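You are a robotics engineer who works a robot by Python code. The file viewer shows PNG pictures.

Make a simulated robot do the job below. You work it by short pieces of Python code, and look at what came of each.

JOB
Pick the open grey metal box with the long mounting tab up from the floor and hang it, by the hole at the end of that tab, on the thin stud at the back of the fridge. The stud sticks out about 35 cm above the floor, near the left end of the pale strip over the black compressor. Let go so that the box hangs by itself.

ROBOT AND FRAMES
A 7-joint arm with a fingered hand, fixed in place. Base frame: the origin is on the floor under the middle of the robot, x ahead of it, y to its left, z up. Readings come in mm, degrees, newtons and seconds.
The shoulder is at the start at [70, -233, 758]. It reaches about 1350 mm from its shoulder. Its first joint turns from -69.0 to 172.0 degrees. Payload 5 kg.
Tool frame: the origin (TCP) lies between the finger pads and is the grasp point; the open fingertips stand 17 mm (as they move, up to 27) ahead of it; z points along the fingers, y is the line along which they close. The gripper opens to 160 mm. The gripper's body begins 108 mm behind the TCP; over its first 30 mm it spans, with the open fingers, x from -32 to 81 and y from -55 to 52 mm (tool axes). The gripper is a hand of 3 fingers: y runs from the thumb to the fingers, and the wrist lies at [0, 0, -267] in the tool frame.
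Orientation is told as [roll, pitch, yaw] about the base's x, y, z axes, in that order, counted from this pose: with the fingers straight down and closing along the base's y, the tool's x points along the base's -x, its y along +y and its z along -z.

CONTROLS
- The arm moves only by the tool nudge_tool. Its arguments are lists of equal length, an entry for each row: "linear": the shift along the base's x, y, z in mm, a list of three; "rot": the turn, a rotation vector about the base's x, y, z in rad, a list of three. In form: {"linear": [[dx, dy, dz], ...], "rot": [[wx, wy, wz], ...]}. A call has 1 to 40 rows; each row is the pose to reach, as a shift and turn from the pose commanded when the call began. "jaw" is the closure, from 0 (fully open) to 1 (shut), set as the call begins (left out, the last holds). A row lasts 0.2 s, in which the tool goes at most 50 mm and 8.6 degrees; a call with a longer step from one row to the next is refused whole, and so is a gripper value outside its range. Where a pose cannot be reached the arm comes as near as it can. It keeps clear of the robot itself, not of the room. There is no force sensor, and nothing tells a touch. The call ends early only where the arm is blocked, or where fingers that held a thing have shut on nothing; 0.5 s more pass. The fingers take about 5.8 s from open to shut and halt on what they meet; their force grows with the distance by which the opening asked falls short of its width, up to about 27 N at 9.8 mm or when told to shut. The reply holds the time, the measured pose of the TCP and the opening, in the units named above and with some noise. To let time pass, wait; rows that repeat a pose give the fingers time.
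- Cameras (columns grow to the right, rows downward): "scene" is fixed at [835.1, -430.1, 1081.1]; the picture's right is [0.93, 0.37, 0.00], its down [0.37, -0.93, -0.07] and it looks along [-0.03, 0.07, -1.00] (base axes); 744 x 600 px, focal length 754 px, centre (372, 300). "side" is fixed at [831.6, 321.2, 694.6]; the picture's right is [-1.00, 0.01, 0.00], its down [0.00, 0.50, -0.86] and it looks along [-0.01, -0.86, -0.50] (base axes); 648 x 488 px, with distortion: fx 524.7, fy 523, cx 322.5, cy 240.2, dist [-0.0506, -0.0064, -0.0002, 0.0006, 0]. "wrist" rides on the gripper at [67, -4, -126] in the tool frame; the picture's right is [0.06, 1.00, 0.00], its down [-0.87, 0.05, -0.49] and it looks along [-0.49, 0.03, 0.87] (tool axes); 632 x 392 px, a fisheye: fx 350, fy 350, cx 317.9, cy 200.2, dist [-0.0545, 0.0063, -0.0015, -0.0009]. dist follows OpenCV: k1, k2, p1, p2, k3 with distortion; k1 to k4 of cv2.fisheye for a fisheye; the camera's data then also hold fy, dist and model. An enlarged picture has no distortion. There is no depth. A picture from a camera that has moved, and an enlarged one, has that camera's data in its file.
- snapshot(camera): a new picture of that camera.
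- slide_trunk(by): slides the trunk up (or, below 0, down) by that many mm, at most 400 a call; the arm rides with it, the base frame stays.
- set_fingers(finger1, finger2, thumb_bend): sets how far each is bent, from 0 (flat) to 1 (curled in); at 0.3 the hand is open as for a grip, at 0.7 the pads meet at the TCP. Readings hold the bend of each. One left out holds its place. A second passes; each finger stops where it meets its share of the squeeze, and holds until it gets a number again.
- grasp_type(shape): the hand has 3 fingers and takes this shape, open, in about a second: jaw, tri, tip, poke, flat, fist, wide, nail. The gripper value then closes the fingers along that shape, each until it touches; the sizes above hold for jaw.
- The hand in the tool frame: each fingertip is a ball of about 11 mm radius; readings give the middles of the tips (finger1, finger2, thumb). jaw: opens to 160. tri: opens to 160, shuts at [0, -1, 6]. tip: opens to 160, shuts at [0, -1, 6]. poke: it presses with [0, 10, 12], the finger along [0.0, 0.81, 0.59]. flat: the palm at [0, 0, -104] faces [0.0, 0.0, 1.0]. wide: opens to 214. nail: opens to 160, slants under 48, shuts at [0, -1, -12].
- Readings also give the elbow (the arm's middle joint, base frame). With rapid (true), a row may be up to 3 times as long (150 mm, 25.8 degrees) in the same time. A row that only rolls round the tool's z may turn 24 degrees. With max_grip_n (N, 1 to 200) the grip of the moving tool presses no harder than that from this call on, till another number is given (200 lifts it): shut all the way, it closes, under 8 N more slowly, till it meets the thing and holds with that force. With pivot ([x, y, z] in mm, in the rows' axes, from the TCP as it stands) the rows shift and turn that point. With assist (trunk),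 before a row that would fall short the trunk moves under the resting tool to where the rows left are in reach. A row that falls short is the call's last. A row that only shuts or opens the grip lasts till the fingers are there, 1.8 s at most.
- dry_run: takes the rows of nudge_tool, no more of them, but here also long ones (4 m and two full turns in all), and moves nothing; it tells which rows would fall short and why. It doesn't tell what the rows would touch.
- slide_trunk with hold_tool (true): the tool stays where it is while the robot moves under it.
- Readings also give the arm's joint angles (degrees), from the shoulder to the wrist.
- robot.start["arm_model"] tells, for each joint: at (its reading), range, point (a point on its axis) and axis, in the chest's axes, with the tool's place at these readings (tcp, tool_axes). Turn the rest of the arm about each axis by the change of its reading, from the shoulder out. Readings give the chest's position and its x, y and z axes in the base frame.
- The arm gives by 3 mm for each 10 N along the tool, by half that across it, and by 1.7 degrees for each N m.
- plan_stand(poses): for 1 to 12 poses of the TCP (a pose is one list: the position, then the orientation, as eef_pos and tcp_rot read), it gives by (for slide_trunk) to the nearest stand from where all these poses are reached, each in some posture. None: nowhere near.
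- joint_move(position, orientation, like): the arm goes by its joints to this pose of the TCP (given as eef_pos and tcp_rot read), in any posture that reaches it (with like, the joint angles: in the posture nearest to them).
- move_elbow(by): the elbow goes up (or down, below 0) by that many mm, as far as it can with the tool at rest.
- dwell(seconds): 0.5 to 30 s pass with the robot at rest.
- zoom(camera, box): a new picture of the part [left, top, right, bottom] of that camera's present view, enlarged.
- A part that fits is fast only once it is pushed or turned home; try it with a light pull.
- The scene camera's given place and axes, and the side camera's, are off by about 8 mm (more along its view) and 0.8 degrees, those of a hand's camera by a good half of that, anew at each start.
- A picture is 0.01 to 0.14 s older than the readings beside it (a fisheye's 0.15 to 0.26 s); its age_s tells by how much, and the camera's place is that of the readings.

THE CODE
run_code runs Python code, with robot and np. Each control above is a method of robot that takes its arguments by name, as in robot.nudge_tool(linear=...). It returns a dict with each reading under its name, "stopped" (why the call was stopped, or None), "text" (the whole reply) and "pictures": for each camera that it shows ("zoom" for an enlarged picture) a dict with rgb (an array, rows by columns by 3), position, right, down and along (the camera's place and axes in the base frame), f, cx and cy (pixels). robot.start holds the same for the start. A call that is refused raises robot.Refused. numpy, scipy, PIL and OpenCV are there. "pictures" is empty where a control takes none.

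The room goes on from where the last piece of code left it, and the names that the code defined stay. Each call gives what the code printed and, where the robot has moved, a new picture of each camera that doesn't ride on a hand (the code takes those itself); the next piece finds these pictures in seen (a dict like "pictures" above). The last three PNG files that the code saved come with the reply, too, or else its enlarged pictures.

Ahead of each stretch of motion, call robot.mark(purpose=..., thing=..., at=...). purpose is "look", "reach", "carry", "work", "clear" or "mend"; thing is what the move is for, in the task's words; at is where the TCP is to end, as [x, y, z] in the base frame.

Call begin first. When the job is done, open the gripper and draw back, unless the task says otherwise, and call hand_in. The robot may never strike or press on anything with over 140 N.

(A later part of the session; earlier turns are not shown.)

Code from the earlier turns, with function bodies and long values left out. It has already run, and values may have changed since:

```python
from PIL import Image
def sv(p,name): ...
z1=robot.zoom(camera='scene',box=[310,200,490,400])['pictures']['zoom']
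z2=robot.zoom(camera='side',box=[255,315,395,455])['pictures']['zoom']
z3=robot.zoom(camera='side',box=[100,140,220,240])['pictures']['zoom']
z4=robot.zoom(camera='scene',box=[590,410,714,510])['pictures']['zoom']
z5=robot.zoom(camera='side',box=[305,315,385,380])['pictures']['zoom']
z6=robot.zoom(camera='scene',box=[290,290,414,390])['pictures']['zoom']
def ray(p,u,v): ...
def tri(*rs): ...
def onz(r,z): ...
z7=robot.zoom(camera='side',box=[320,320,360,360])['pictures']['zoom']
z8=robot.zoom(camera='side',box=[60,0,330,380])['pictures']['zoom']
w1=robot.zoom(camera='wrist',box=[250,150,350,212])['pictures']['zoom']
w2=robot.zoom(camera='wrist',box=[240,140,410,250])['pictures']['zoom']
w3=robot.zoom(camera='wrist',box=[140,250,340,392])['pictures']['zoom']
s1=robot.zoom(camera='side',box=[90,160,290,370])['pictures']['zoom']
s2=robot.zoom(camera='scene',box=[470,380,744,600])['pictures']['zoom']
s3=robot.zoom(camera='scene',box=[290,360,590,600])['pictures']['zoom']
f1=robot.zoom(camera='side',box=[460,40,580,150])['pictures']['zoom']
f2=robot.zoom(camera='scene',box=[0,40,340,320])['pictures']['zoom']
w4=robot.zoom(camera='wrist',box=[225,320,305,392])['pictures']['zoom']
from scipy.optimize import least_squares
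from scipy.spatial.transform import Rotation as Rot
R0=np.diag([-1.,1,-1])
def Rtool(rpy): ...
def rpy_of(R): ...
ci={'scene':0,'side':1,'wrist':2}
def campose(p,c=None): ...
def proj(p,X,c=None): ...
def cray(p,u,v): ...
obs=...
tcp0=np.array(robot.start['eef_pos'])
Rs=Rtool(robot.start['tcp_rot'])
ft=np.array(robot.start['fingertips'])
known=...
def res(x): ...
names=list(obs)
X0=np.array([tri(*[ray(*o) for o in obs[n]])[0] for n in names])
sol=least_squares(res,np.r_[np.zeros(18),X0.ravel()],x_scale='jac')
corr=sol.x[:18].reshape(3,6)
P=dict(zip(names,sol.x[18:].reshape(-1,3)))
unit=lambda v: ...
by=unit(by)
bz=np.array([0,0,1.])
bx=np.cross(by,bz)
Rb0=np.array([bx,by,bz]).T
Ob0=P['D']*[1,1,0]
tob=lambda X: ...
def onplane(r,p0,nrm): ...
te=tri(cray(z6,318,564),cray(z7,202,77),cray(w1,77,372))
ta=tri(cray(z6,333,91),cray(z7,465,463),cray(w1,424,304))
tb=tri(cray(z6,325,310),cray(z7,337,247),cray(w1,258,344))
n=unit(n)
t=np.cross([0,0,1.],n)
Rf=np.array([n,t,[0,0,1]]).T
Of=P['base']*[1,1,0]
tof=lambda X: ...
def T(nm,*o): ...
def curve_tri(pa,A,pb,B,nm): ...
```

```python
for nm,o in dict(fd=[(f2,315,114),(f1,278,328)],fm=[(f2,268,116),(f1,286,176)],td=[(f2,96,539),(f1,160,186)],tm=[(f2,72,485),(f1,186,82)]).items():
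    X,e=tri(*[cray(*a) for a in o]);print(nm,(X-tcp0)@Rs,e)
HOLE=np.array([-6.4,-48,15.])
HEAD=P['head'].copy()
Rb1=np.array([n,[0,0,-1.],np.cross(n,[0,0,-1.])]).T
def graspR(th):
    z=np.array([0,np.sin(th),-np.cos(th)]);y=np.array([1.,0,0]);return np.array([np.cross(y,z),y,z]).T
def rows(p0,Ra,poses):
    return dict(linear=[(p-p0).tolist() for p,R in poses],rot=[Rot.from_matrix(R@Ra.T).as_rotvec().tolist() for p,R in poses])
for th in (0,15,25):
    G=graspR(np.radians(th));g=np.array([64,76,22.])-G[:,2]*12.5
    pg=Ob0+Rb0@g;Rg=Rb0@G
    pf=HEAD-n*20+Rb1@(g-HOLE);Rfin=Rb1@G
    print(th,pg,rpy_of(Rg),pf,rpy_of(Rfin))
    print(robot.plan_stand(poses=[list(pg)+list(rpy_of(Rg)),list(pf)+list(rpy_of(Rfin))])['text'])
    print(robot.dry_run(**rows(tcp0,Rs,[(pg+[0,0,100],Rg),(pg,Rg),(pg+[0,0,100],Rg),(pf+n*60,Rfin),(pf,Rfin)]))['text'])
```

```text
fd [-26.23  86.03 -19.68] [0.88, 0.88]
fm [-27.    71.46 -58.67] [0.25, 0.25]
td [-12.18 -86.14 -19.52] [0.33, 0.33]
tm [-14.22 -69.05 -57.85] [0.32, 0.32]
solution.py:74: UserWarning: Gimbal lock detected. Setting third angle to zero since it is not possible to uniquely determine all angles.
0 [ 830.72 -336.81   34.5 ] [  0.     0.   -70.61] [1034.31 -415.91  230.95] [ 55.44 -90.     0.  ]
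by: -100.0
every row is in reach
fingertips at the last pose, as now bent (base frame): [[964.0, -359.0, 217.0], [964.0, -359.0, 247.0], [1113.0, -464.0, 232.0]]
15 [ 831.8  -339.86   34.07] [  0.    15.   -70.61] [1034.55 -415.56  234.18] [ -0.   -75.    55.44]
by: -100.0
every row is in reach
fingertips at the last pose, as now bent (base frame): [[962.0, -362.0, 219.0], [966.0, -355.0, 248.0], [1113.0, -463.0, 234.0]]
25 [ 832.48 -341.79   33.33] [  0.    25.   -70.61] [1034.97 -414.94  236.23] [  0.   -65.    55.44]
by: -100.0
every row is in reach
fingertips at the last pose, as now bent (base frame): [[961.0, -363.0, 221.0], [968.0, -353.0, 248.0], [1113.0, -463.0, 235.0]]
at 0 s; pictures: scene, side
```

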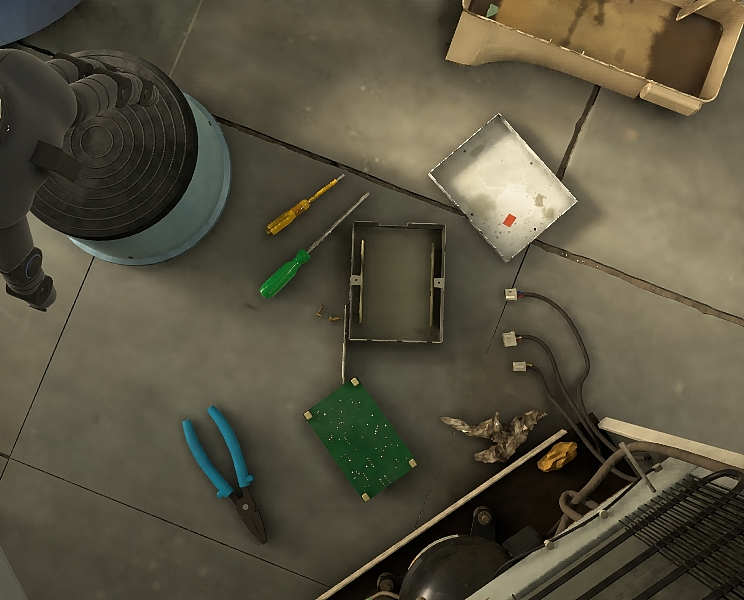

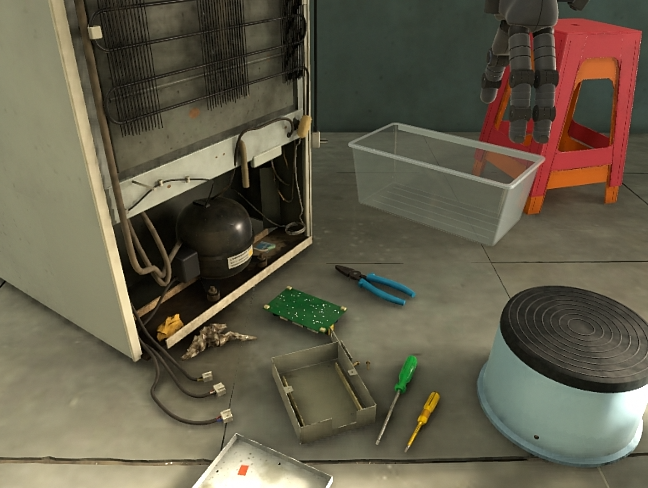

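```python
am=robot.start['arm_model'];q0=np.array(am['at']);rng=np.array(am['range'])
Cp=np.array(robot.start['chest position']);Cr=np.array(robot.start['chest axes']).T
def fk(q,dz=0):
    R=np.eye(3);p=np.zeros(3);J=[]
    for i in range(7):
        a=unit(am['axis'][i]);c=np.array(am['point'][i]);J.append(R@c+p)
        Ri=Rot.from_rotvec(a*np.radians(q[i]-q0[i])).as_matrix()
        p=p+R@(c-Ri@c);R=R@Ri
    W=lambda x:Cp+[0,0,dz]+Cr@x
    return W(R@np.array(am['tcp'])+p),Cr@R@np.array(am['tool_axes']).T,np.array([W(j) for j in J])
def ik(p,R,qs,dz=0):
    def r(q):
        a,b,_=fk(q,dz);return np.r_[a-p,Rot.from_matrix(b@R.T).as_rotvec()*500,(q-qs)*0.03,(q-rng.mean(1))/(rng[:,1]-rng[:,0])*0.2]
    return least_squares(r,np.clip(qs,rng[:,0]+.01,rng[:,1]-.01),bounds=(rng[:,0],rng[:,1])).x
print(fk(q0)[0])
def slerp(Ra,Rb,s): return Rot.from_rotvec(Rot.from_matrix(Rb@Ra.T).as_rotvec()*s).as_matrix()@Ra
for dz in (0,-100):
  for th in (0,15):
    G=graspR(np.radians(th));g=np.array([64,76,22.])-G[:,2]*12.5
    pg=Ob0+Rb0@g;Rg=Rb0@G;pf=HEAD-n*20+Rb1@(g-HOLE);Rfin=Rb1@G
    Rt=Rot.from_rotvec(t*np.radians(12)).as_matrix()
    way=[(tcp0,Rs),(pg+[0,0,100],Rg),(pg,Rg),(pg+[0,0,100],Rg),(pf+n*60,Rfin),(pf,Rfin),(HEAD-n*20+Rt@Rb1@(g-HOLE),Rt@Rfin)];q=q0.copy()
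    print('dz',dz,'th',th)
    for (a,Ra),(b,Rb) in zip(way,way[1:]):
        for s in np.linspace(0,1,8)[1:]: q=ik(a+(b-a)*s,slerp(Ra,Rb,s),q,dz)
        e=fk(q,dz);print(q.round(0),np.linalg.norm(e[0]-b).round(1),'elbow',e[2][3].round(0),'wrist(f)',tof(e[2][5]).round(0),tof(b).round(0))
X=T('stool top',(f2,208,217),(dict(robot.start['pictures']['side'],cam='side'),584,328));print(X)
print(onz(cray(f2,424,235),X[2]),onz(cray(f2,495,280),0))
```

```text
[ 567.52 -394.56  494.51]
dz 0 th 0
[  86.   38. -117.   80.  -60.    2.  114.] 0.0 elbow [ 530. -553.  707.] wrist(f) [318.  70. 401.] [318.  70. 134.]
[  79.   34. -119.   71.  -54.    1.  111.] 0.0 elbow [ 539. -522.  645.] wrist(f) [318.  70. 301.] [318.  70.  34.]
[  86.   38. -117.   80.  -60.    2.  114.] 0.0 elbow [ 530. -553.  706.] wrist(f) [318.  70. 401.] [318.  70. 134.]
[  58.   40. -114.   40.   62.   42.   19.] 0.0 elbow [ 446. -569.  508.] wrist(f) [165. 286. 231.] [165.  20. 231.]
[ 52.  31. -87.  18.  48.  66.  14.] 0.0 elbow [ 468. -490.  454.] wrist(f) [105. 286. 231.] [105.  20. 231.]
[ 54.  26. -74.   9.  17.  78. -26.] 0.0 elbow [ 498. -451.  464.] wrist(f) [ 78. 286. 219.] [ 78.  20. 219.]
dz 0 th 15
[  83.   41. -115.   73.  -57.   18.  106.] 0.0 elbow [ 513. -573.  690.] wrist(f) [260. 112. 392.] [315.  72. 134.]
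[  76.   36. -116.   64.  -51.   18.  103.] 0.0 elbow [ 525. -538.  629.] wrist(f) [260. 112. 292.] [315.  72.  34.]
[  83.   41. -114.   73.  -57.   18.  106.] 0.0 elbow [ 513. -574.  689.] wrist(f) [260. 112. 392.] [315.  72. 134.]
[  71.   48. -121.   59.   34.   38.    1.] 0.0 elbow [ 440. -632.  613.] wrist(f) [165. 277. 303.] [165.  19. 234.]
[  67.   43. -114.   44.   34.   47.    5.] 0.0 elbow [ 462. -593.  574.] wrist(f) [105. 277. 303.] [105.  19. 234.]
[  64.   40. -113.   36.   38.   47.   -3.] 0.0 elbow [ 473. -566.  549.] wrist(f) [ 93. 277. 290.] [ 79.  19. 222.]
dz -100 th 0
[  95.   40. -120.   86.  -64.    5.  117.] 0.0 elbow [ 522. -568.  677.] wrist(f) [318.  70. 401.] [318.  70. 134.]
[  88.   37. -121.   80.  -58.    3.  115.] 0.0 elbow [ 535. -548.  619.] wrist(f) [318.  70. 301.] [318.  70.  34.]
[  95.   40. -119.   86.  -64.    5.  117.] 0.0 elbow [ 521. -569.  676.] wrist(f) [318.  70. 401.] [318.  70. 134.]
[  71.   49. -121.   58.   54.   37.   13.] 0.0 elbow [ 437. -634.  512.] wrist(f) [165. 286. 231.] [165.  20. 231.]
[  65.   43. -111.   41.   56.   46.   21.] 0.0 elbow [ 459. -590.  462.] wrist(f) [105. 286. 231.] [105.  20. 231.]
[  60.   36. -100.   25.   56.   57.   13.] 0.0 elbow [ 478. -534.  413.] wrist(f) [ 78. 286. 219.] [ 78.  20. 219.]
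dz -100 th 15
[  92.   43. -117.   80.  -60.   20.  109.] 0.0 elbow [ 503. -593.  657.] wrist(f) [260. 112. 392.] [315.  72. 134.]
[  85.   40. -118.   74.  -55.   19.  107.] 0.0 elbow [ 517. -570.  600.] wrist(f) [260. 112. 292.] [315.  72.  34.]
[  92.   43. -116.   80.  -61.   20.  109.] 0.0 elbow [ 503. -593.  656.] wrist(f) [260. 112. 392.] [315.  72. 134.]
[  81.   54. -122.   70.   26.   36.   -2.] 0.0 elbow [ 417. -670.  584.] wrist(f) [165. 277. 303.] [165.  19. 234.]
[  78.   50. -118.   57.   27.   43.    2.] 0.0 elbow [ 445. -641.  557.] wrist(f) [105. 277. 303.] [105.  19. 234.]
[  76.   47. -119.   52.   31.   42.   -6.] 0.0 elbow [ 457. -625.  543.] wrist(f) [ 93. 277. 290.] [ 79.  19. 222.]
stool top [669.39 286.61 165.55] [0.09, 0.09]
[ 418.38 -316.01  165.55]
[ 538.98 -280.07  165.55] [ 543.24 -263.85    0.  ]
at 0 s; pictures: none, as the robot has not moved
```

```python
G=graspR(np.radians(15));g=np.array([64,77,24.])-G[:,2]*12.5
pg=Ob0+Rb0@g;Rg=Rb0@G
cmd=[tcp0.copy(),Rs.copy()]
def go(poses,**kw):
    global last
    last=robot.nudge_tool(**rows(cmd[0],cmd[1],poses),**kw)
    cmd[0],cmd[1]=np.array(poses[-1][0]),poses[-1][1]
    print(last['text']);print('stopped',last['stopped'],'cmd',cmd[0],rpy_of(cmd[1]))
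    return last
def ease(N): 
    s=np.linspace(0,1,N+1)[1:];return .25*s+.75*(3*s**2-2*s**3)
def bez(C,s):
    C=[np.array(c,float) for c in C]
    while len(C)>1: C=[a+(b-a)*s for a,b in zip(C,C[1:])]
    return C[0]
pre=pg+[0,0,45]
poses=[(bez([tcp0,tcp0+[150,30,-80],pre+[0,0,150],pre],s),slerp(Rs,Rg,min(1,s/.92))) for s in ease(14)]
print(robot.dry_run(**rows(*cmd,poses))['text'])
robot.mark(purpose='reach',thing='open grey metal box',at=pg.tolist())
go(poses,jaw=0)
def zoom(cam,box,name=None):
    p=robot.zoom(camera=cam,box=[int(round(b)) for b in box])['pictures']['zoom'];p['cam']=cam
    if name: sv(p,name)
    return p
def snap(cam,name=None):
    p=robot.snapshot(camera=cam)['pictures'][cam];p['cam']=cam
    if name: sv(p,name)
    return p
wa=snap('wrist','z1.png')
sa=zoom('side',[240,290,420,450],'z2.png')
wb=zoom('wrist',[120,0,512,392],'z3.png')
print([proj(wb,P[k]) for k in ('A','B','C','D','e1','e2','h1','h2')])
```

```text
every row is in reach
fingertips at the last pose, as now bent (base frame): [[911.0, -293.0, 80.0], [920.0, -321.0, 72.0], [744.0, -368.0, 78.0]]
Traceback (most recent call last):
  File "code12", line 20, in <module>
    go(poses,jaw=0)
    ~~^^^^^^^^^^^^^
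  File "code12", line 6, in go
    last=robot.nudge_tool(**rows(cmd[0],cmd[1],poses),**kw)
Refused: row 6 steps farther than a row can; nothing moved
at 0 s; pictures: scene, side
```

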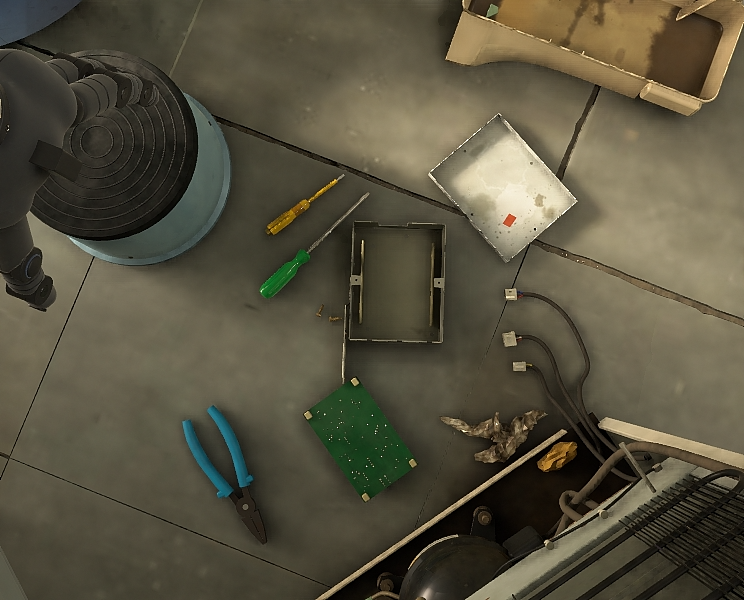

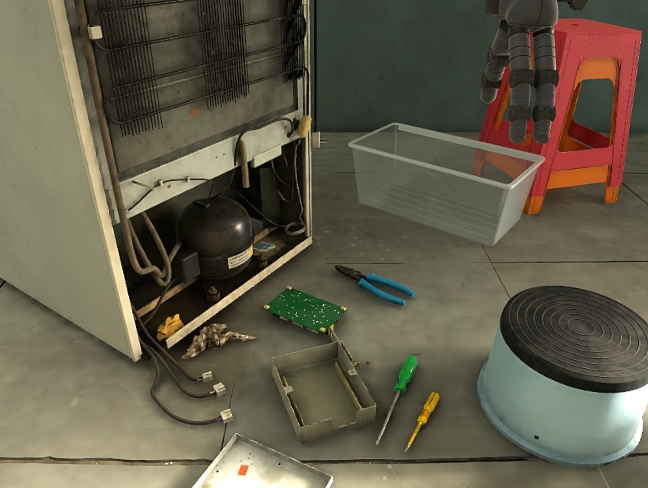

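```python
def steps(poses):
    pp=[tuple(cmd)]+poses
    return max(np.linalg.norm(b[0]-a[0]) for a,b in zip(pp,pp[1:])),max(np.degrees(Rot.from_matrix(b[1]@a[1].T).magnitude()) for a,b in zip(pp,pp[1:]))
def zoom(cam,box,name=None):
    p=robot.zoom(camera=cam,box=[int(round(b)) for b in box])['pictures']['zoom'];p['cam']=cam
    if name: sv(p,name)
    return p
def snap(cam,name=None):
    p=robot.snapshot(camera=cam)['pictures'][cam];p['cam']=cam
    if name: sv(p,name)
    return p
poses=[(bez([tcp0,tcp0+[150,30,-80],pre+[0,0,150],pre],s),slerp(Rs,Rg,min(1,s/.92))) for s in ease(17)]
print(steps(poses))
robot.mark(purpose='reach',thing='open grey metal box',at=pg.tolist())
go(poses,jaw=0)
wa=snap('wrist','z1.png')
sa=zoom('side',[240,290,420,450],'z2.png')
wb=zoom('wrist',[120,0,512,392],'z3.png')
print([proj(wb,P[k]) for k in ('A','B','C','D','e1','e2','h1','h2')])
```

```text
(np.float64(42.530679001813326), np.float64(6.322137293398058))
clock: 4.7
eef_pos: [831.6, -336.4, 84.0]
tcp_rot: [0.0, 15.2, -70.2]
grip_width: 159.7
shape: jaw
bend: [0.3, 0.3, 0.3]
fingertips: [[14.9, 89.2, 5.7], [-15.1, 91.0, 6.1], [0.5, -91.6, 5.5]]
joint angles: [80.7, 38.7, -116.2, 70.2, -53.3, 17.6, 105.3]
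elbow: [515.7, -556.0, 669.4]
joints allow a turn about the tool's z of: [80.0, -290.0]
trunk travel left (down, up): [-148.0, 792.0]
chest position: [3.5, -2.0, 756.9]
chest axes: [[1.0, 0.0, -0.005], [0.0, 1.0, 0.0044], [0.005, -0.0044, 1.0]]
stopped None cmd [ 831.47 -338.91   81.07] [  0.    15.   -70.61]
[array([171.61,  66.03]), array([494.42,  91.23]), array([436.94, 456.99]), array([175.88, 442.04]), array([190.39, 275.8 ]), array([447.77, 292.17]), array([241.82, 383.04]), array([255.77, 162.36])]
at 5 s; pictures: scene, side, z1.png, z2.png, z3.png
```

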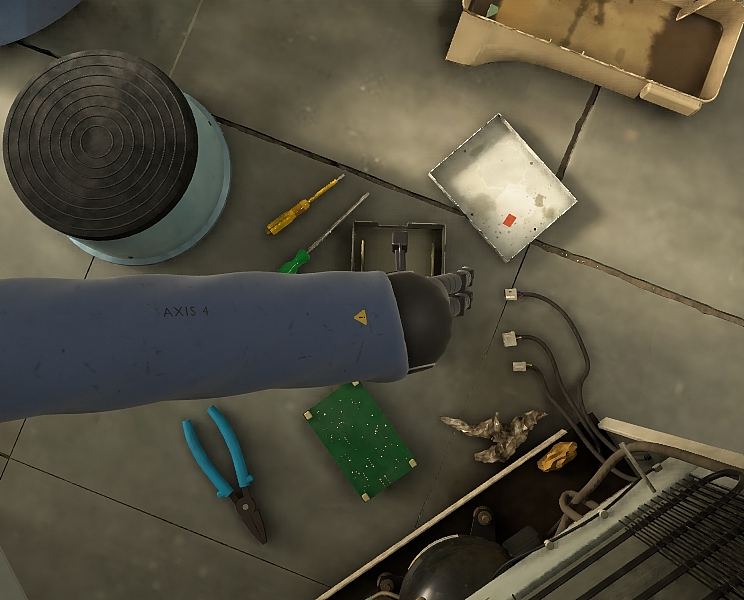

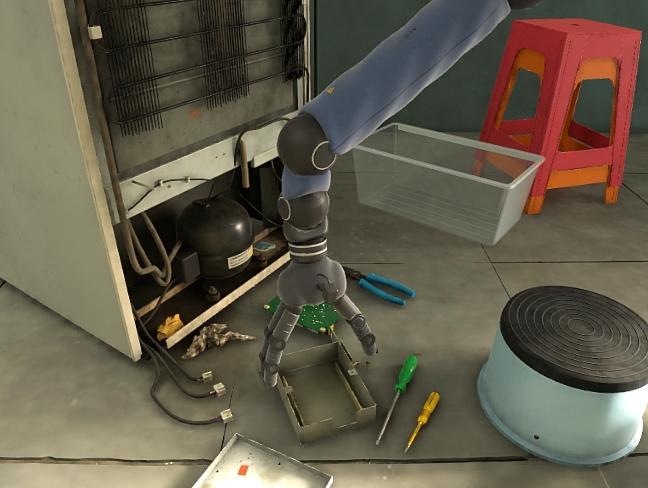

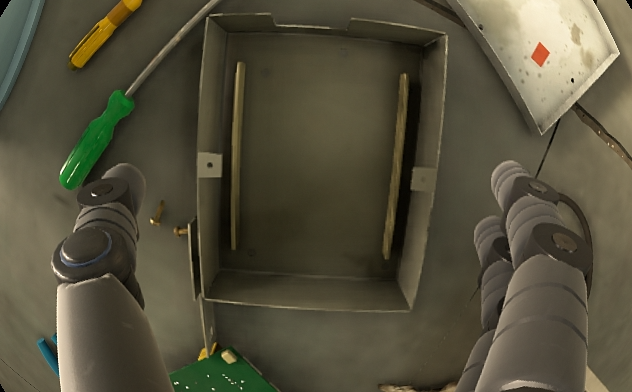

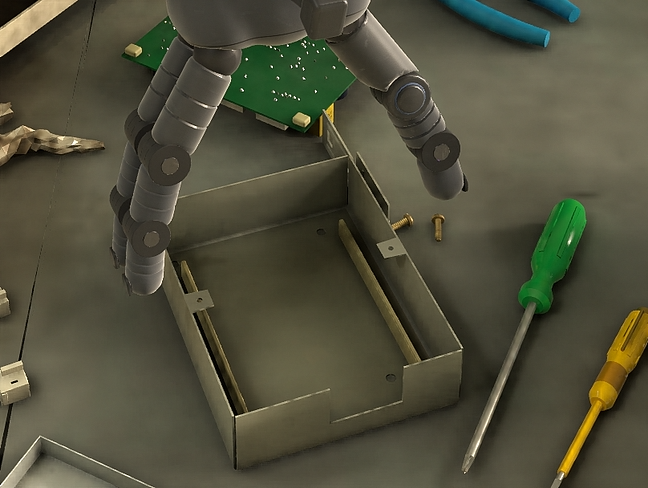

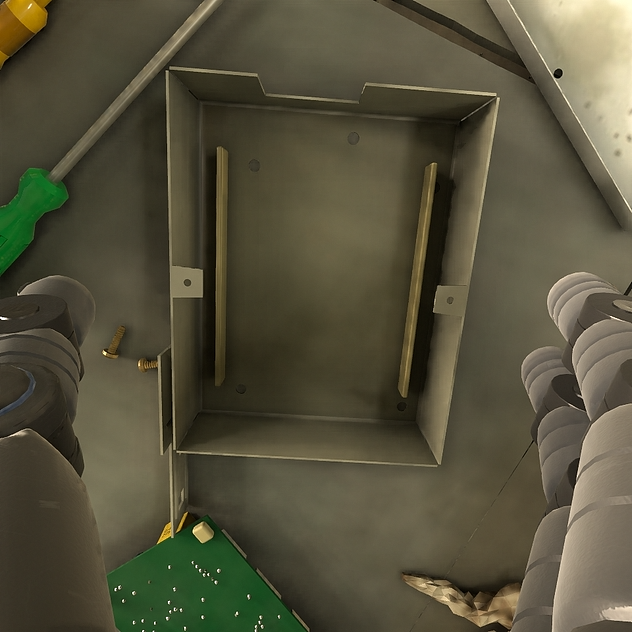

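```python
for k,uv in dict(A=(168,67),B=(498,95),C=(440,465),D=(174,450),e1=(187,282),e2=(450,300),h1=(241,389),h2=(254,165),pad2=(203,533)).items(): obs[k].append((wb,*uv))
obs['head']=[(z4,187.5,201.2),(z3,304,241.8),(w3,458,592)]
tcp1=np.array(last['eef_pos']);R1=Rtool(last['tcp_rot']);ft1=np.array(last['fingertips'])
for i in range(3): print(proj(sa,tcp1+R1@ft1[i]))
known+=[(tcp1+R1@ft1[0],sa,145,275),(tcp1+R1@ft1[2],sa,444,179)]
sol=least_squares(res,sol.x,x_scale='jac')
corr=sol.x[:18].reshape(3,6);P=dict(zip(names,sol.x[18:].reshape(-1,3)))
print(sol.cost,corr[:,:3],np.degrees(corr[:,3:]))
for k in names: print(k,P[k],np.array([proj(p,P[k])-[u,v] for p,u,v in obs[k]]).ravel())
for X,p,u,v in known: print(proj(p,X),u,v)
by=(P['A']-P['D']+P['B']-P['C']);by[2]=0;by=unit(by);bx=np.cross(by,bz)
Rb0=np.array([bx,by,bz]).T;Ob0=P['D']*[1,1,0]
print('tcp in box',tob(tcp1),'want',g,rpy_of(Rb0@G))
```

```text
[144.99 272.62]
[128.3  248.25]
[443.29 179.66]
28.386245932354225 [[-5.11  1.23 -2.85]
 [-3.61 -2.34  5.22]
 [ 0.43 -6.62  1.43]] [[-0.35  0.04  0.11]
 [-0.07  0.25  0.12]
 [ 0.08 -0.21 -0.54]]
A [ 741.53 -274.41   41.91] [ 0.64  0.15  0.59  0.82  1.37  0.15 -0.05  0.13]
B [ 862.7  -231.81   41.99] [-1.29  0.93 -0.9   0.43 -0.69 -0.32  0.02 -0.06]
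C [ 917.9  -386.42   41.92] [ 1.01 -1.59 -1.59 -0.29 -0.03  0.34 -0.13 -0.  ]
D [ 796.03 -429.77   41.67] [ 0.02 -0.61  1.21 -0.66 -0.29  1.   -0.02 -0.03]
e1 [ 775.42 -349.91   42.52] [-0.09  0.06  0.29 -0.94  0.31 -0.45  0.05  0.01]
e2 [ 883.85 -311.64   41.81] [ 0.38  0.76 -0.44 -0.98 -1.   -0.06  0.01 -0.15]
h1 [ 814.05 -406.23    1.53] [ 0.63  0.59 -0.51 -0.5  -0.29 -0.76  0.04 -0.07]
h2 [ 777.45 -291.88    1.38] [-0.34 -0.03  0.01 -0.75  0.77 -1.09  0.1   0.07]
head [1085.84 -428.72  354.02] [-1.47  0.87  0.04  1.46  0.04  0.3 ]
base [1131.32 -459.99  353.94] [0.6  0.46 0.74 0.76 0.01 0.12]
pad1 [ 940.68 -556.59   27.99] [ 0.81  0.07  0.01 -0.49  0.09 -0.31]
pad2 [ 825.36 -481.51   28.18] [ 0.47 -0.48 -1.88  1.75  0.22 -0.37 -0.05  0.05]
bolt1 [1054.96 -586.26   54.76] [-0.3  -2.16 -0.73  0.24 -0.74  0.04]
bolt2 [ 963.52 -719.47   53.9 ] [-0.46  0.99  0.98  0.89  0.17  0.5 ]
pad3 [ 897.12 -624.18   27.85] [-0.14  0.58  0.25  0.06  0.17  0.08]
[415.78 419.56] 410 421
[310.98 416.93] 306 421
[184.07 249.05] 179 254
[ 86.3  544.74] 92 548
[312.49 117.08] 313 117
[144.86 273.87] 145 275
[444.22 180.2 ] 444 179
tcp in box [64.68 76.16 84.  ] want [64.   73.76 36.07] [  0.    15.   -70.51]
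at 5 s; pictures: none, as the robot has not moved
```

```python
dlt=Ob0+Rb0@np.array([64.3,74.5,36.3])-tcp1
p_=cmd[0].copy()
robot.mark(purpose='reach',thing='open grey metal box',at=(tcp1+dlt).tolist())
go([(p_+dlt*s,Rg) for s in ease(4)])
go([(cmd[0],cmd[1])],jaw=1)
grip=last
sa2=zoom('side',[240,290,420,450],'z2.png')
wc=zoom('wrist',[100,0,540,392],'z3.png')
print([proj(wc,P[k]) for k in ('A','B','C','D','e1','e2','h1','h2')])
```

```text
clock: 5.9
eef_pos: [832.4, -340.5, 37.1]
tcp_rot: [0.0, 15.2, -70.2]
grip_width: 159.7
shape: jaw
bend: [0.3, 0.3, 0.3]
fingertips: [[14.9, 89.2, 5.7], [-15.1, 91.0, 6.1], [0.5, -91.6, 5.5]]
joint angles: [77.5, 36.6, -117.3, 65.6, -50.5, 18.6, 103.9]
elbow: [526.0, -538.5, 640.2]
joints allow a turn about the tool's z of: [80.0, -290.0]
trunk travel left (down, up): [-148.0, 792.0]
chest position: [3.5, -1.9, 756.4]
chest axes: [[1.0, 0.0, -0.005], [0.0001, 1.0, 0.0043], [0.005, -0.0043, 1.0]]
stopped None cmd [ 831.66 -340.6    33.37] [  0.    15.   -70.61]
clock: 8.1
eef_pos: [832.5, -340.8, 37.3]
tcp_rot: [-0.4, 15.1, -70.3]
grip_width: 125.0
shape: jaw
bend: [0.39, 0.39, 0.39]
fingertips: [[15.4, 73.5, 6.0], [-15.3, 72.8, 6.1], [0.6, -73.3, 5.7]]
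joint angles: [77.6, 36.4, -117.4, 65.3, -50.8, 18.8, 103.8]
elbow: [526.1, -540.3, 638.3]
joints allow a turn about the tool's z of: [80.0, -290.0]
trunk travel left (down, up): [-148.0, 792.0]
chest position: [3.4, -1.9, 756.5]
chest axes: [[1.0, 0.0001, -0.0049], [-0.0001, 1.0, 0.0043], [0.0049, -0.0043, 1.0]]
stopped None cmd [ 831.66 -340.6    33.37] [  0.    15.   -70.61]
[array([135.96,  46.28]), array([530.13,  80.06]), array([447.79, 501.15]), array([154.84, 483.94]), array([164.62, 300.79]), array([464.79, 321.42]), array([232.18, 409.66]), array([244.35, 170.86])]
at 8 s; pictures: scene, side, z2.png, z3.png
```

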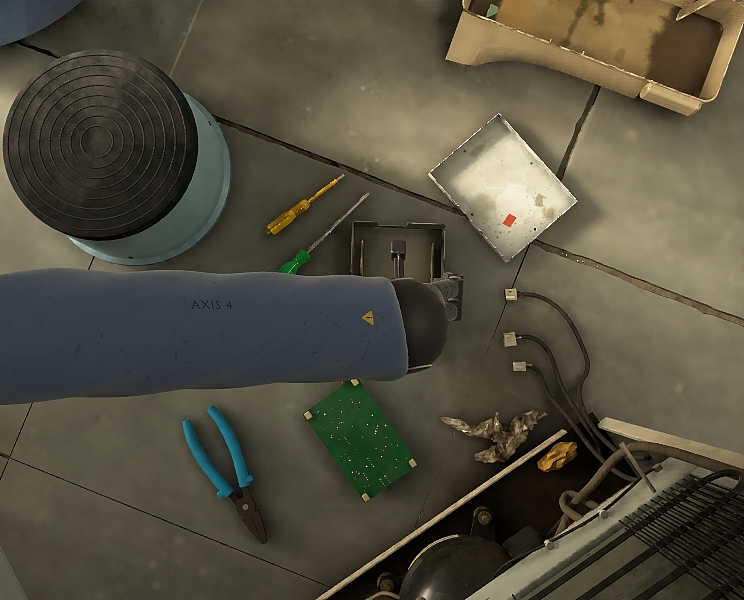

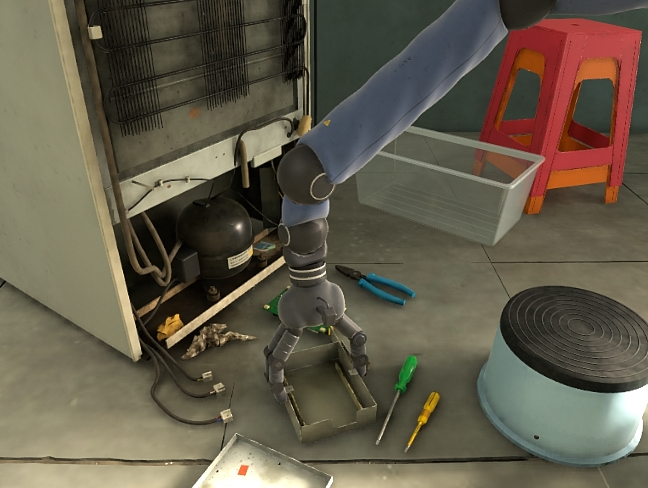

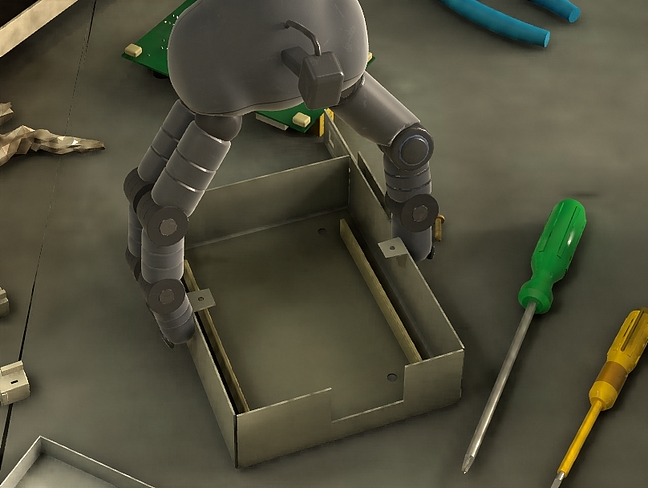

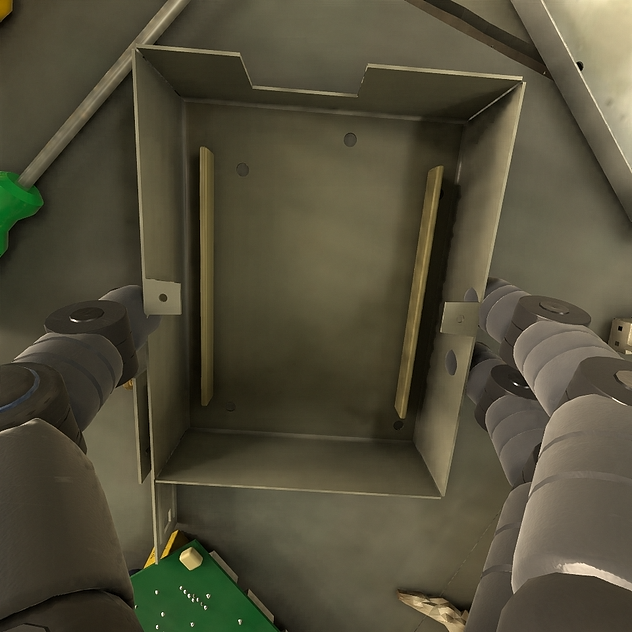

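```python
HEAD=P['head'].copy();n=unit((P['head']-P['base'])*[1,1,0]);t=np.cross([0,0,1.],n);Rf=np.array([n,t,[0,0,1]]).T;Of=P['base']*[1,1,0]
Rb1=np.array([n,[0,0,-1.],np.cross(n,[0,0,-1.])]).T
gin=tob(np.array(grip['eef_pos']));print(gin)
robot.mark(purpose='carry',thing='open grey metal box',at=(HEAD+n*20+Rb1@(gin-HOLE)).tolist())
p_=cmd[0].copy()
go([(p_+(np.array([0,0,55.])+by*6)*s,Rg) for s in ease(5)])
wd=zoom('wrist',[100,0,540,392],'z3.png')
```

```text
[64.07 71.71 37.3 ]
clock: 9.6
eef_pos: [828.3, -334.5, 90.2]
tcp_rot: [0.2, 15.0, -70.4]
grip_width: 124.3
shape: jaw
bend: [0.39, 0.39, 0.39]
fingertips: [[14.6, 73.2, 7.3], [-15.3, 72.8, 6.1], [0.6, -73.3, 5.7]]
joint angles: [80.9, 39.3, -115.3, 71.4, -54.1, 16.9, 105.5]
elbow: [519.8, -564.7, 670.6]
joints allow a turn about the tool's z of: [80.0, -290.0]
trunk travel left (down, up): [-148.0, 792.0]
chest position: [3.7, -2.1, 756.4]
chest axes: [[1.0, 0.0, -0.0053], [0.0, 1.0, 0.0045], [0.0053, -0.0045, 1.0]]
stopped None cmd [ 829.65 -334.95   88.37] [  0.    15.   -70.61]
at 10 s; pictures: scene, side, z3.png
```

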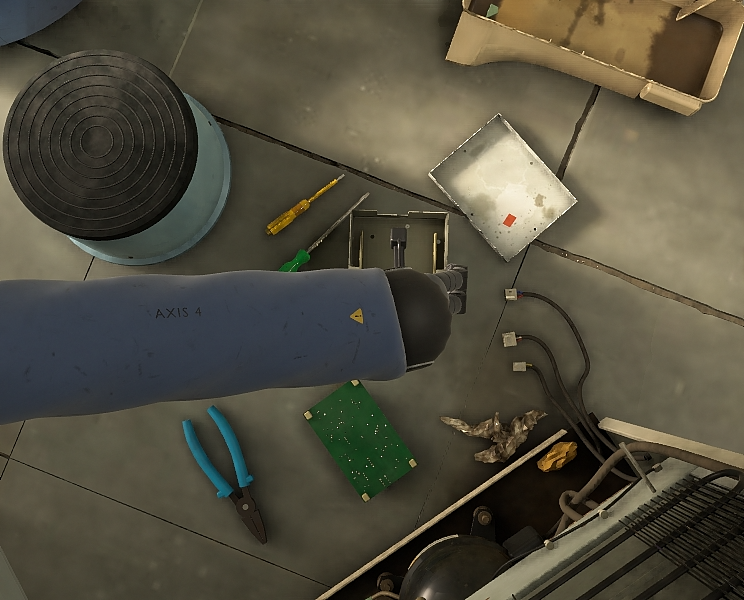

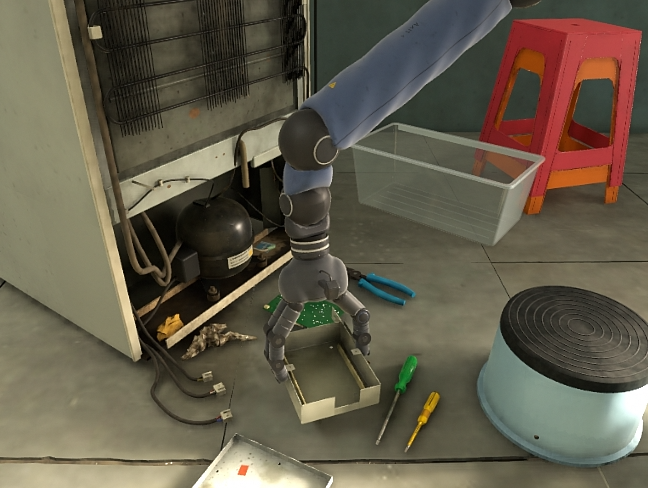

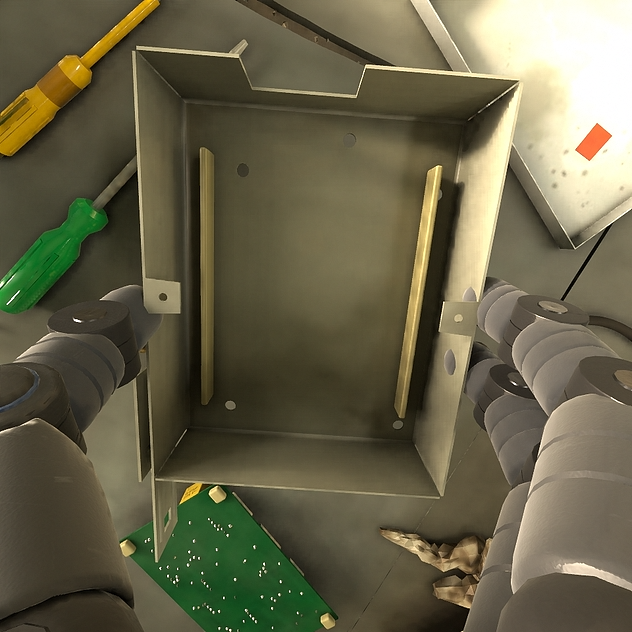

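```python
M={k:tob(P[k]) for k in 'A B C D e1 e2 h1 h2'.split()}
def fitbox(ob,O,R):
    def r(x):
        Rr=Rot.from_rotvec(x[3:]).as_matrix()@R
        return np.concatenate([(proj(p,O+x[:3]+Rr@(M[k] if isinstance(k,str) else np.array(k)))-[u,v]) for k,p,u,v in ob])
    s=least_squares(r,np.zeros(6),x_scale='jac');print('resid',s.fun.round(1))
    return O+s.x[:3],Rot.from_rotvec(s.x[3:]).as_matrix()@R
Ob,Rb=fitbox([(k,wd,*uv) for k,uv in dict(A=(134,48),B=(521,79),C=(441,496),D=(155,480),e1=(163,297),e2=(458,318),h1=(231,405),h2=(243,170)).items()],Ob0+[0,0,55],Rb0)
pm=np.array(last['eef_pos']);Rm=Rtool(last['tcp_rot'])
gin=(cmd[0]-Ob)@Rb;Gin=Rb.T@cmd[1]
print(gin,(pm-Ob)@Rb,np.degrees(Rot.from_matrix(Rb0.T@Rb).as_rotvec()))
pf=HEAD+n*20+Rb1@(gin-HOLE);Rfin=Rb1@Gin
print(pf,rpy_of(Rfin),np.degrees(Rot.from_matrix(Rfin@cmd[1].T).magnitude()))
p_=cmd[0].copy()
poses=[(bez([p_,p_+[0,0,110],pf+n*90,pf],s),slerp(Rg,Rfin,min(1,s/.95))) for s in ease(28)]
print(steps(poses))
ext=np.array([[x,y,z] for x in (0,130) for y in (0,166) for z in (0,42)]+[[-7,-62,0],[-7,-62,28],[-25,75,30]])
for p,R in poses[::2]+poses[-1:]:
    W=tof(p+(ext-gin)@Gin@R.T);print(W[:,0].min().round(0),W[:,2].min().round(0),tof(p+R@[0,0,-267]).round(0),tof(p+R@[81,0,-126]).round(0))
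print(robot.dry_run(**rows(*cmd,poses))['text'])
```

```text
resid [ 0.   0.1  0.3  0.6  1.5 -0.4 -0.9 -2.  -0.   0.7  0.3 -0.1 -0.3  0.8
 -1.1 -0. ]
[65.73 73.24 37.17] [64.63 74.13 39.01] [ 0.12 -0.75  0.18]
[ 997.36 -394.8   232.78] [  1.09 -75.11  53.69] 141.96900519872088
(np.float64(11.960139509978486), np.float64(7.328411946468019))
222.0 52.0 [268. 110. 351.] [360.  43. 234.]
220.0 57.0 [282. 116. 365.] [370.  51. 244.]
218.0 62.0 [301. 125. 381.] [383.  62. 256.]
196.0 68.0 [320. 138. 397.] [394.  77. 265.]
171.0 74.0 [336. 156. 407.] [399.  95. 270.]
146.0 79.0 [345. 177. 410.] [396. 113. 269.]
124.0 84.0 [344. 199. 404.] [382. 131. 261.]
106.0 91.0 [331. 222. 391.] [356. 147. 249.]
95.0 100.0 [306. 242. 372.] [321. 158. 234.]
88.0 110.0 [273. 258. 352.] [280. 165. 218.]
86.0 121.0 [235. 269. 332.] [237. 168. 205.]
86.0 131.0 [197. 277. 314.] [197. 167. 194.]
70.0 140.0 [164. 280. 301.] [163. 165. 187.]
60.0 140.0 [154. 280. 301.] [153. 165. 187.]
57.0 140.0 [150. 280. 301.] [149. 165. 187.]
every row is in reach
fingertips at the last pose, as now bent (base frame): [[939.0, -350.0, 218.0], [943.0, -344.0, 248.0], [1060.0, -433.0, 233.0]]
at 10 s; pictures: scene, side
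```

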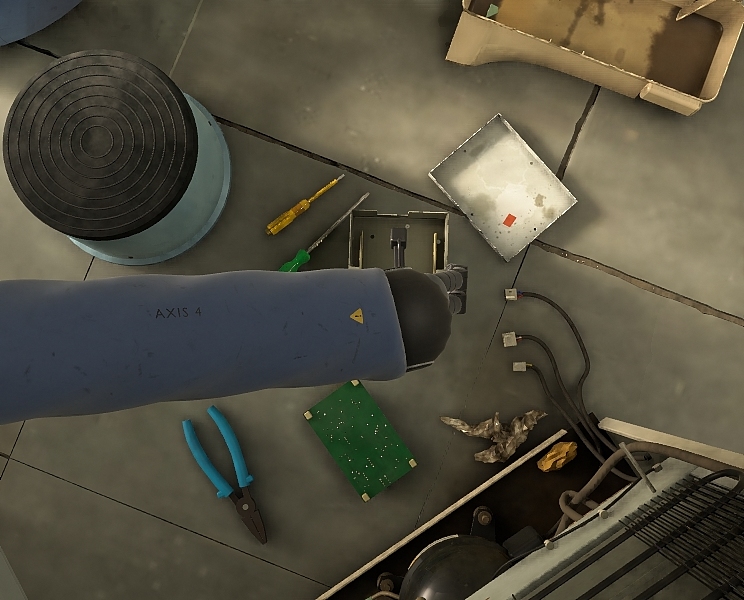

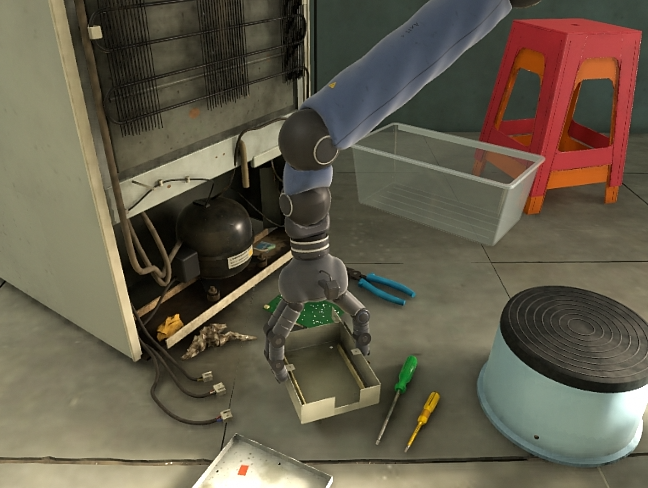

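```python
pf=HEAD+n*15+Rb1@(gin-HOLE)
poses=[(bez([p_,p_+[0,0,120],pf+n*100,pf],s),slerp(Rg,Rfin,min(1,s/.95))) for s in ease(28)]
robot.mark(purpose='carry',thing='open grey metal box',at=pf.tolist())
go(poses)
SC=dict(robot.start['pictures']['scene'],cam='scene');SD=dict(robot.start['pictures']['side'],cam='side')
a1=zoom('scene',[560,385,684,485],'z1.png')
a2=zoom('side',[120,160,220,235],'z2.png')
a3=zoom('wrist',[100,0,540,392],'z3.png')
```

```text
clock: 15.4
eef_pos: [1000.0, -396.7, 235.0]
tcp_rot: [1.6, -75.2, 53.1]
grip_width: 124.2
shape: jaw
bend: [0.39, 0.39, 0.39]
fingertips: [[15.0, 71.7, 6.4], [-15.8, 72.4, 7.4], [0.6, -73.3, 5.7]]
joint angles: [70.0, 48.7, -116.1, 57.4, 30.3, 40.2, -0.7]
elbow: [435.9, -632.7, 604.4]
joints allow a turn about the tool's z of: [260.0, -190.0]
trunk travel left (down, up): [-148.0, 792.0]
chest position: [3.0, -3.9, 755.2]
chest axes: [[1.0, 0.0, -0.005], [0.0, 1.0, 0.0054], [0.005, -0.0054, 1.0]]
stopped None cmd [1001.48 -397.63  232.78] [  1.09 -75.11  53.69]
at 15 s; pictures: scene, side, z1.png, z2.png, z3.png
```

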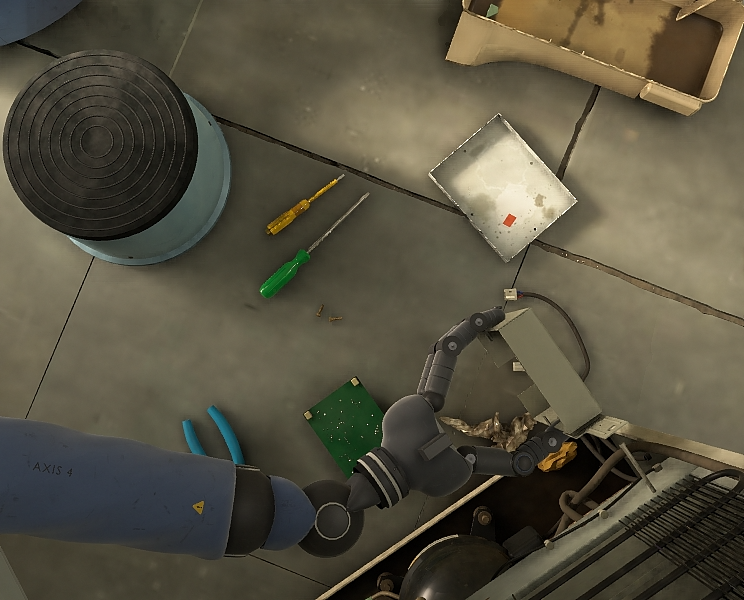

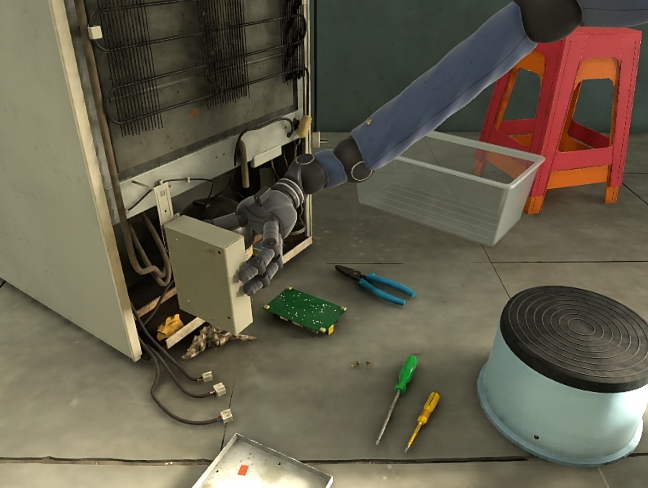

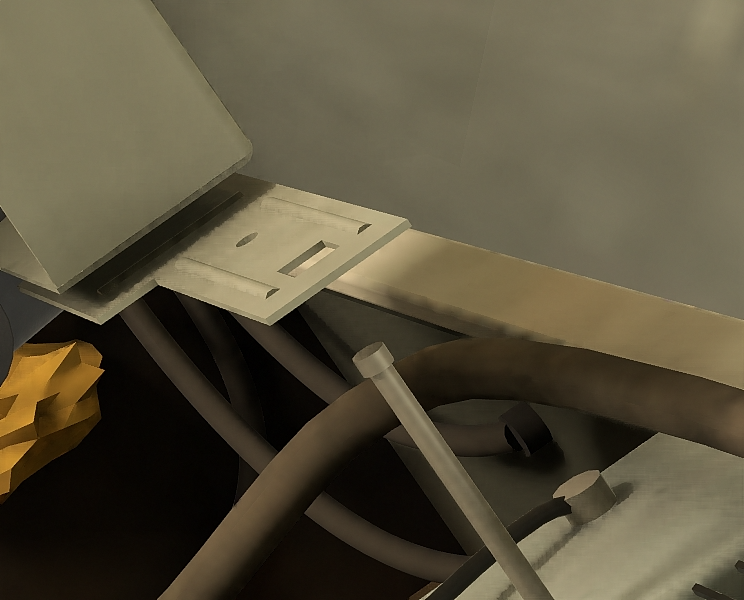

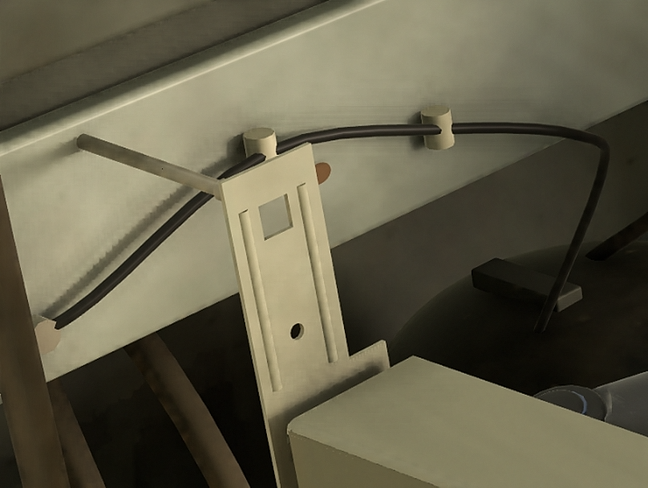

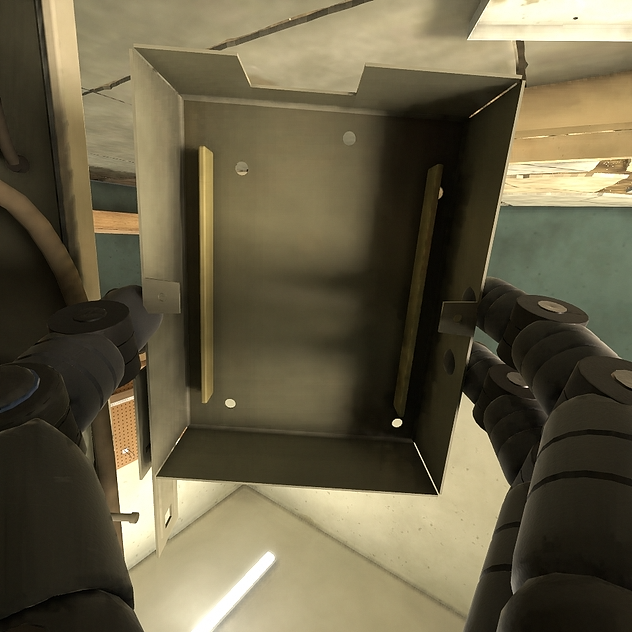

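```python
from PIL import ImageDraw
def crop(p,box,name,k=8,marks=()):
    im=Image.fromarray(p['rgb'][box[1]:box[3],box[0]:box[2]]).resize(((box[2]-box[0])*k,(box[3]-box[1])*k),Image.BICUBIC);d=ImageDraw.Draw(im)
    for u,v in marks:
        x,y=(u-box[0])*k,(v-box[1])*k;d.line([x-5,y,x+5,y],fill='red');d.line([x,y-5,x,y+5],fill='red')
    im.save(name)
H2=T('head',(z4,187.6,201.7),(z3,304.1,242.2))
B2=T('base',(z4,386,492),(z3,192.5,204))
ca=[(339,247),(295,278),(276,271),(320,241)];cb=[(259,205),(287,193),(293,227),(264,240)]
hc=np.array([T('c',(a1,*a),(a2,*b)) for a,b in zip(ca,cb)]);print('hole-head',(hc.mean(0)-H2)@Rf)
T('small',(a1,246,239),(a2,297,331));T('e',(a1,407,220),(a2,223,181));T('e',(a1,266,319),(a2,311,144))
a4=zoom('wrist',[150,300,230,380]);sv(a4,'z3.png')
crop(a1,(260,220,360,300),'z1.png',marks=ca);crop(a2,(230,175,320,255),'z2.png',marks=cb)
```

```text
head [ 55.23  -0.06 354.44] [0.08, 0.08]
base [  0.18   0.15 354.21] [0.03, 0.03]
c [ 72.    -5.31 357.45] [0.05, 0.05]
c [ 71.92   3.31 357.29] [0.01, 0.01]
c [ 72.12   3.35 348.3 ] [0.1, 0.1]
c [ 71.96  -5.39 348.21] [0.2, 0.2]
hole-head [16.77 -0.95 -1.63]
small [ 72.4   -0.77 321.93] [0.12, 0.12]
e [ 72.09 -14.45 367.21] [0.07, 0.07]
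e [ 71.76  12.68 366.64] [0.05, 0.05]
at 15 s; pictures: z3.png, z1.png, z2.png
```

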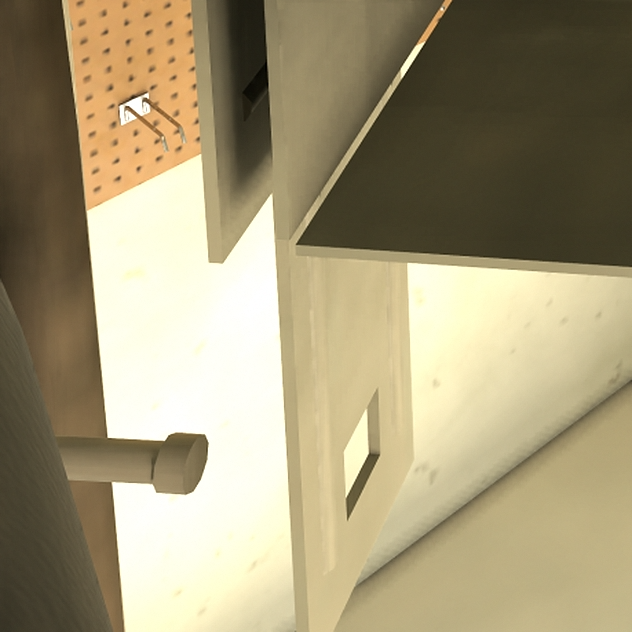

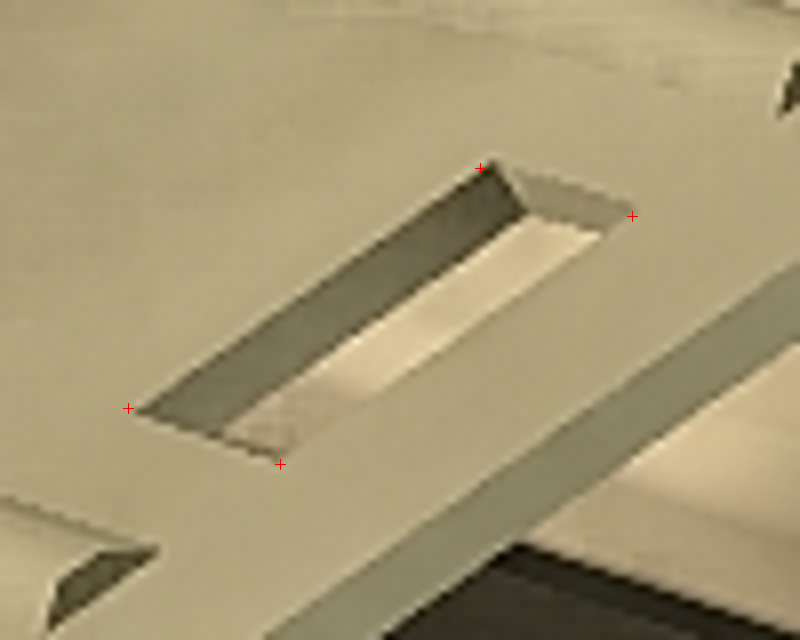

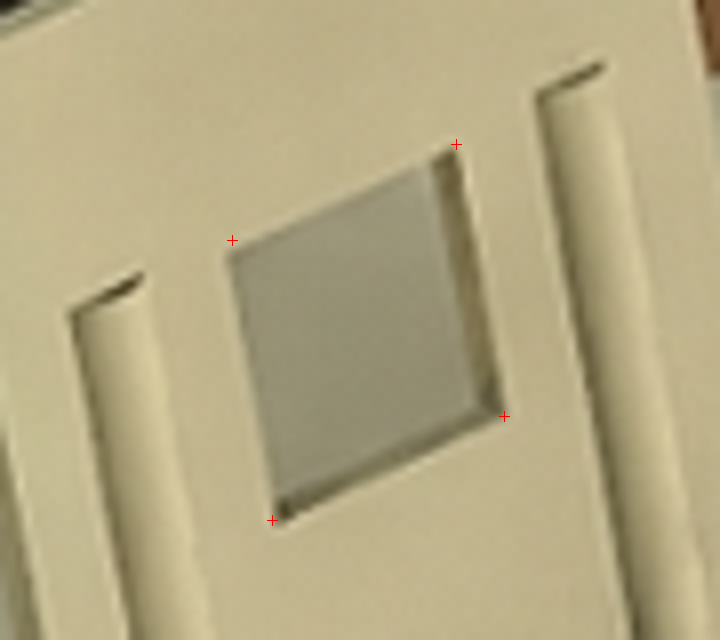

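```python
dlt=Rf@np.array([-12,1.0,1.75]);p_=cmd[0].copy()
robot.mark(purpose='carry',thing='open grey metal box',at=(p_+dlt).tolist())
go([(p_+dlt*s,Rfin) for s in ease(3)])
a1=zoom('scene',[560,385,684,485])
a2=zoom('side',[120,160,220,235])
ca=proj(a1,hc+dlt);cb=proj(a2,hc+dlt);print(ca,cb)
crop(a1,(300,275,410,385),'z1.png',marks=list(ca)+[proj(a1,H2)]);crop(a2,(195,155,285,235),'z2.png',marks=list(cb)+[proj(a2,H2)])
a4=zoom('wrist',[150,300,230,380],'z3.png')
```

```text
clock: 16.4
eef_pos: [1010.1, -405.3, 235.8]
tcp_rot: [1.9, -75.3, 52.9]
grip_width: 124.2
shape: jaw
bend: [0.39, 0.39, 0.39]
fingertips: [[15.0, 71.7, 6.4], [-15.8, 72.4, 7.4], [0.6, -73.3, 5.7]]
joint angles: [69.5, 47.9, -115.0, 54.8, 30.2, 41.8, 0.1]
elbow: [441.9, -626.6, 600.8]
joints allow a turn about the tool's z of: [270.0, -200.0]
trunk travel left (down, up): [-148.0, 792.0]
chest position: [3.1, -3.9, 755.2]
chest axes: [[1.0, 0.0, -0.005], [0.0, 1.0, 0.0055], [0.005, -0.0055, 1.0]]
stopped None cmd [1010.8  -405.25  234.53] [  1.09 -75.11  53.69]
[[381.45 315.32]
 [337.07 346.39]
 [318.03 338.65]
 [362.82 308.65]] [[227.22 185.24]
 [255.13 173.45]
 [261.62 207.4 ]
 [233.02 220.25]]
at 16 s; pictures: scene, side, z1.png, z2.png, z3.png
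```

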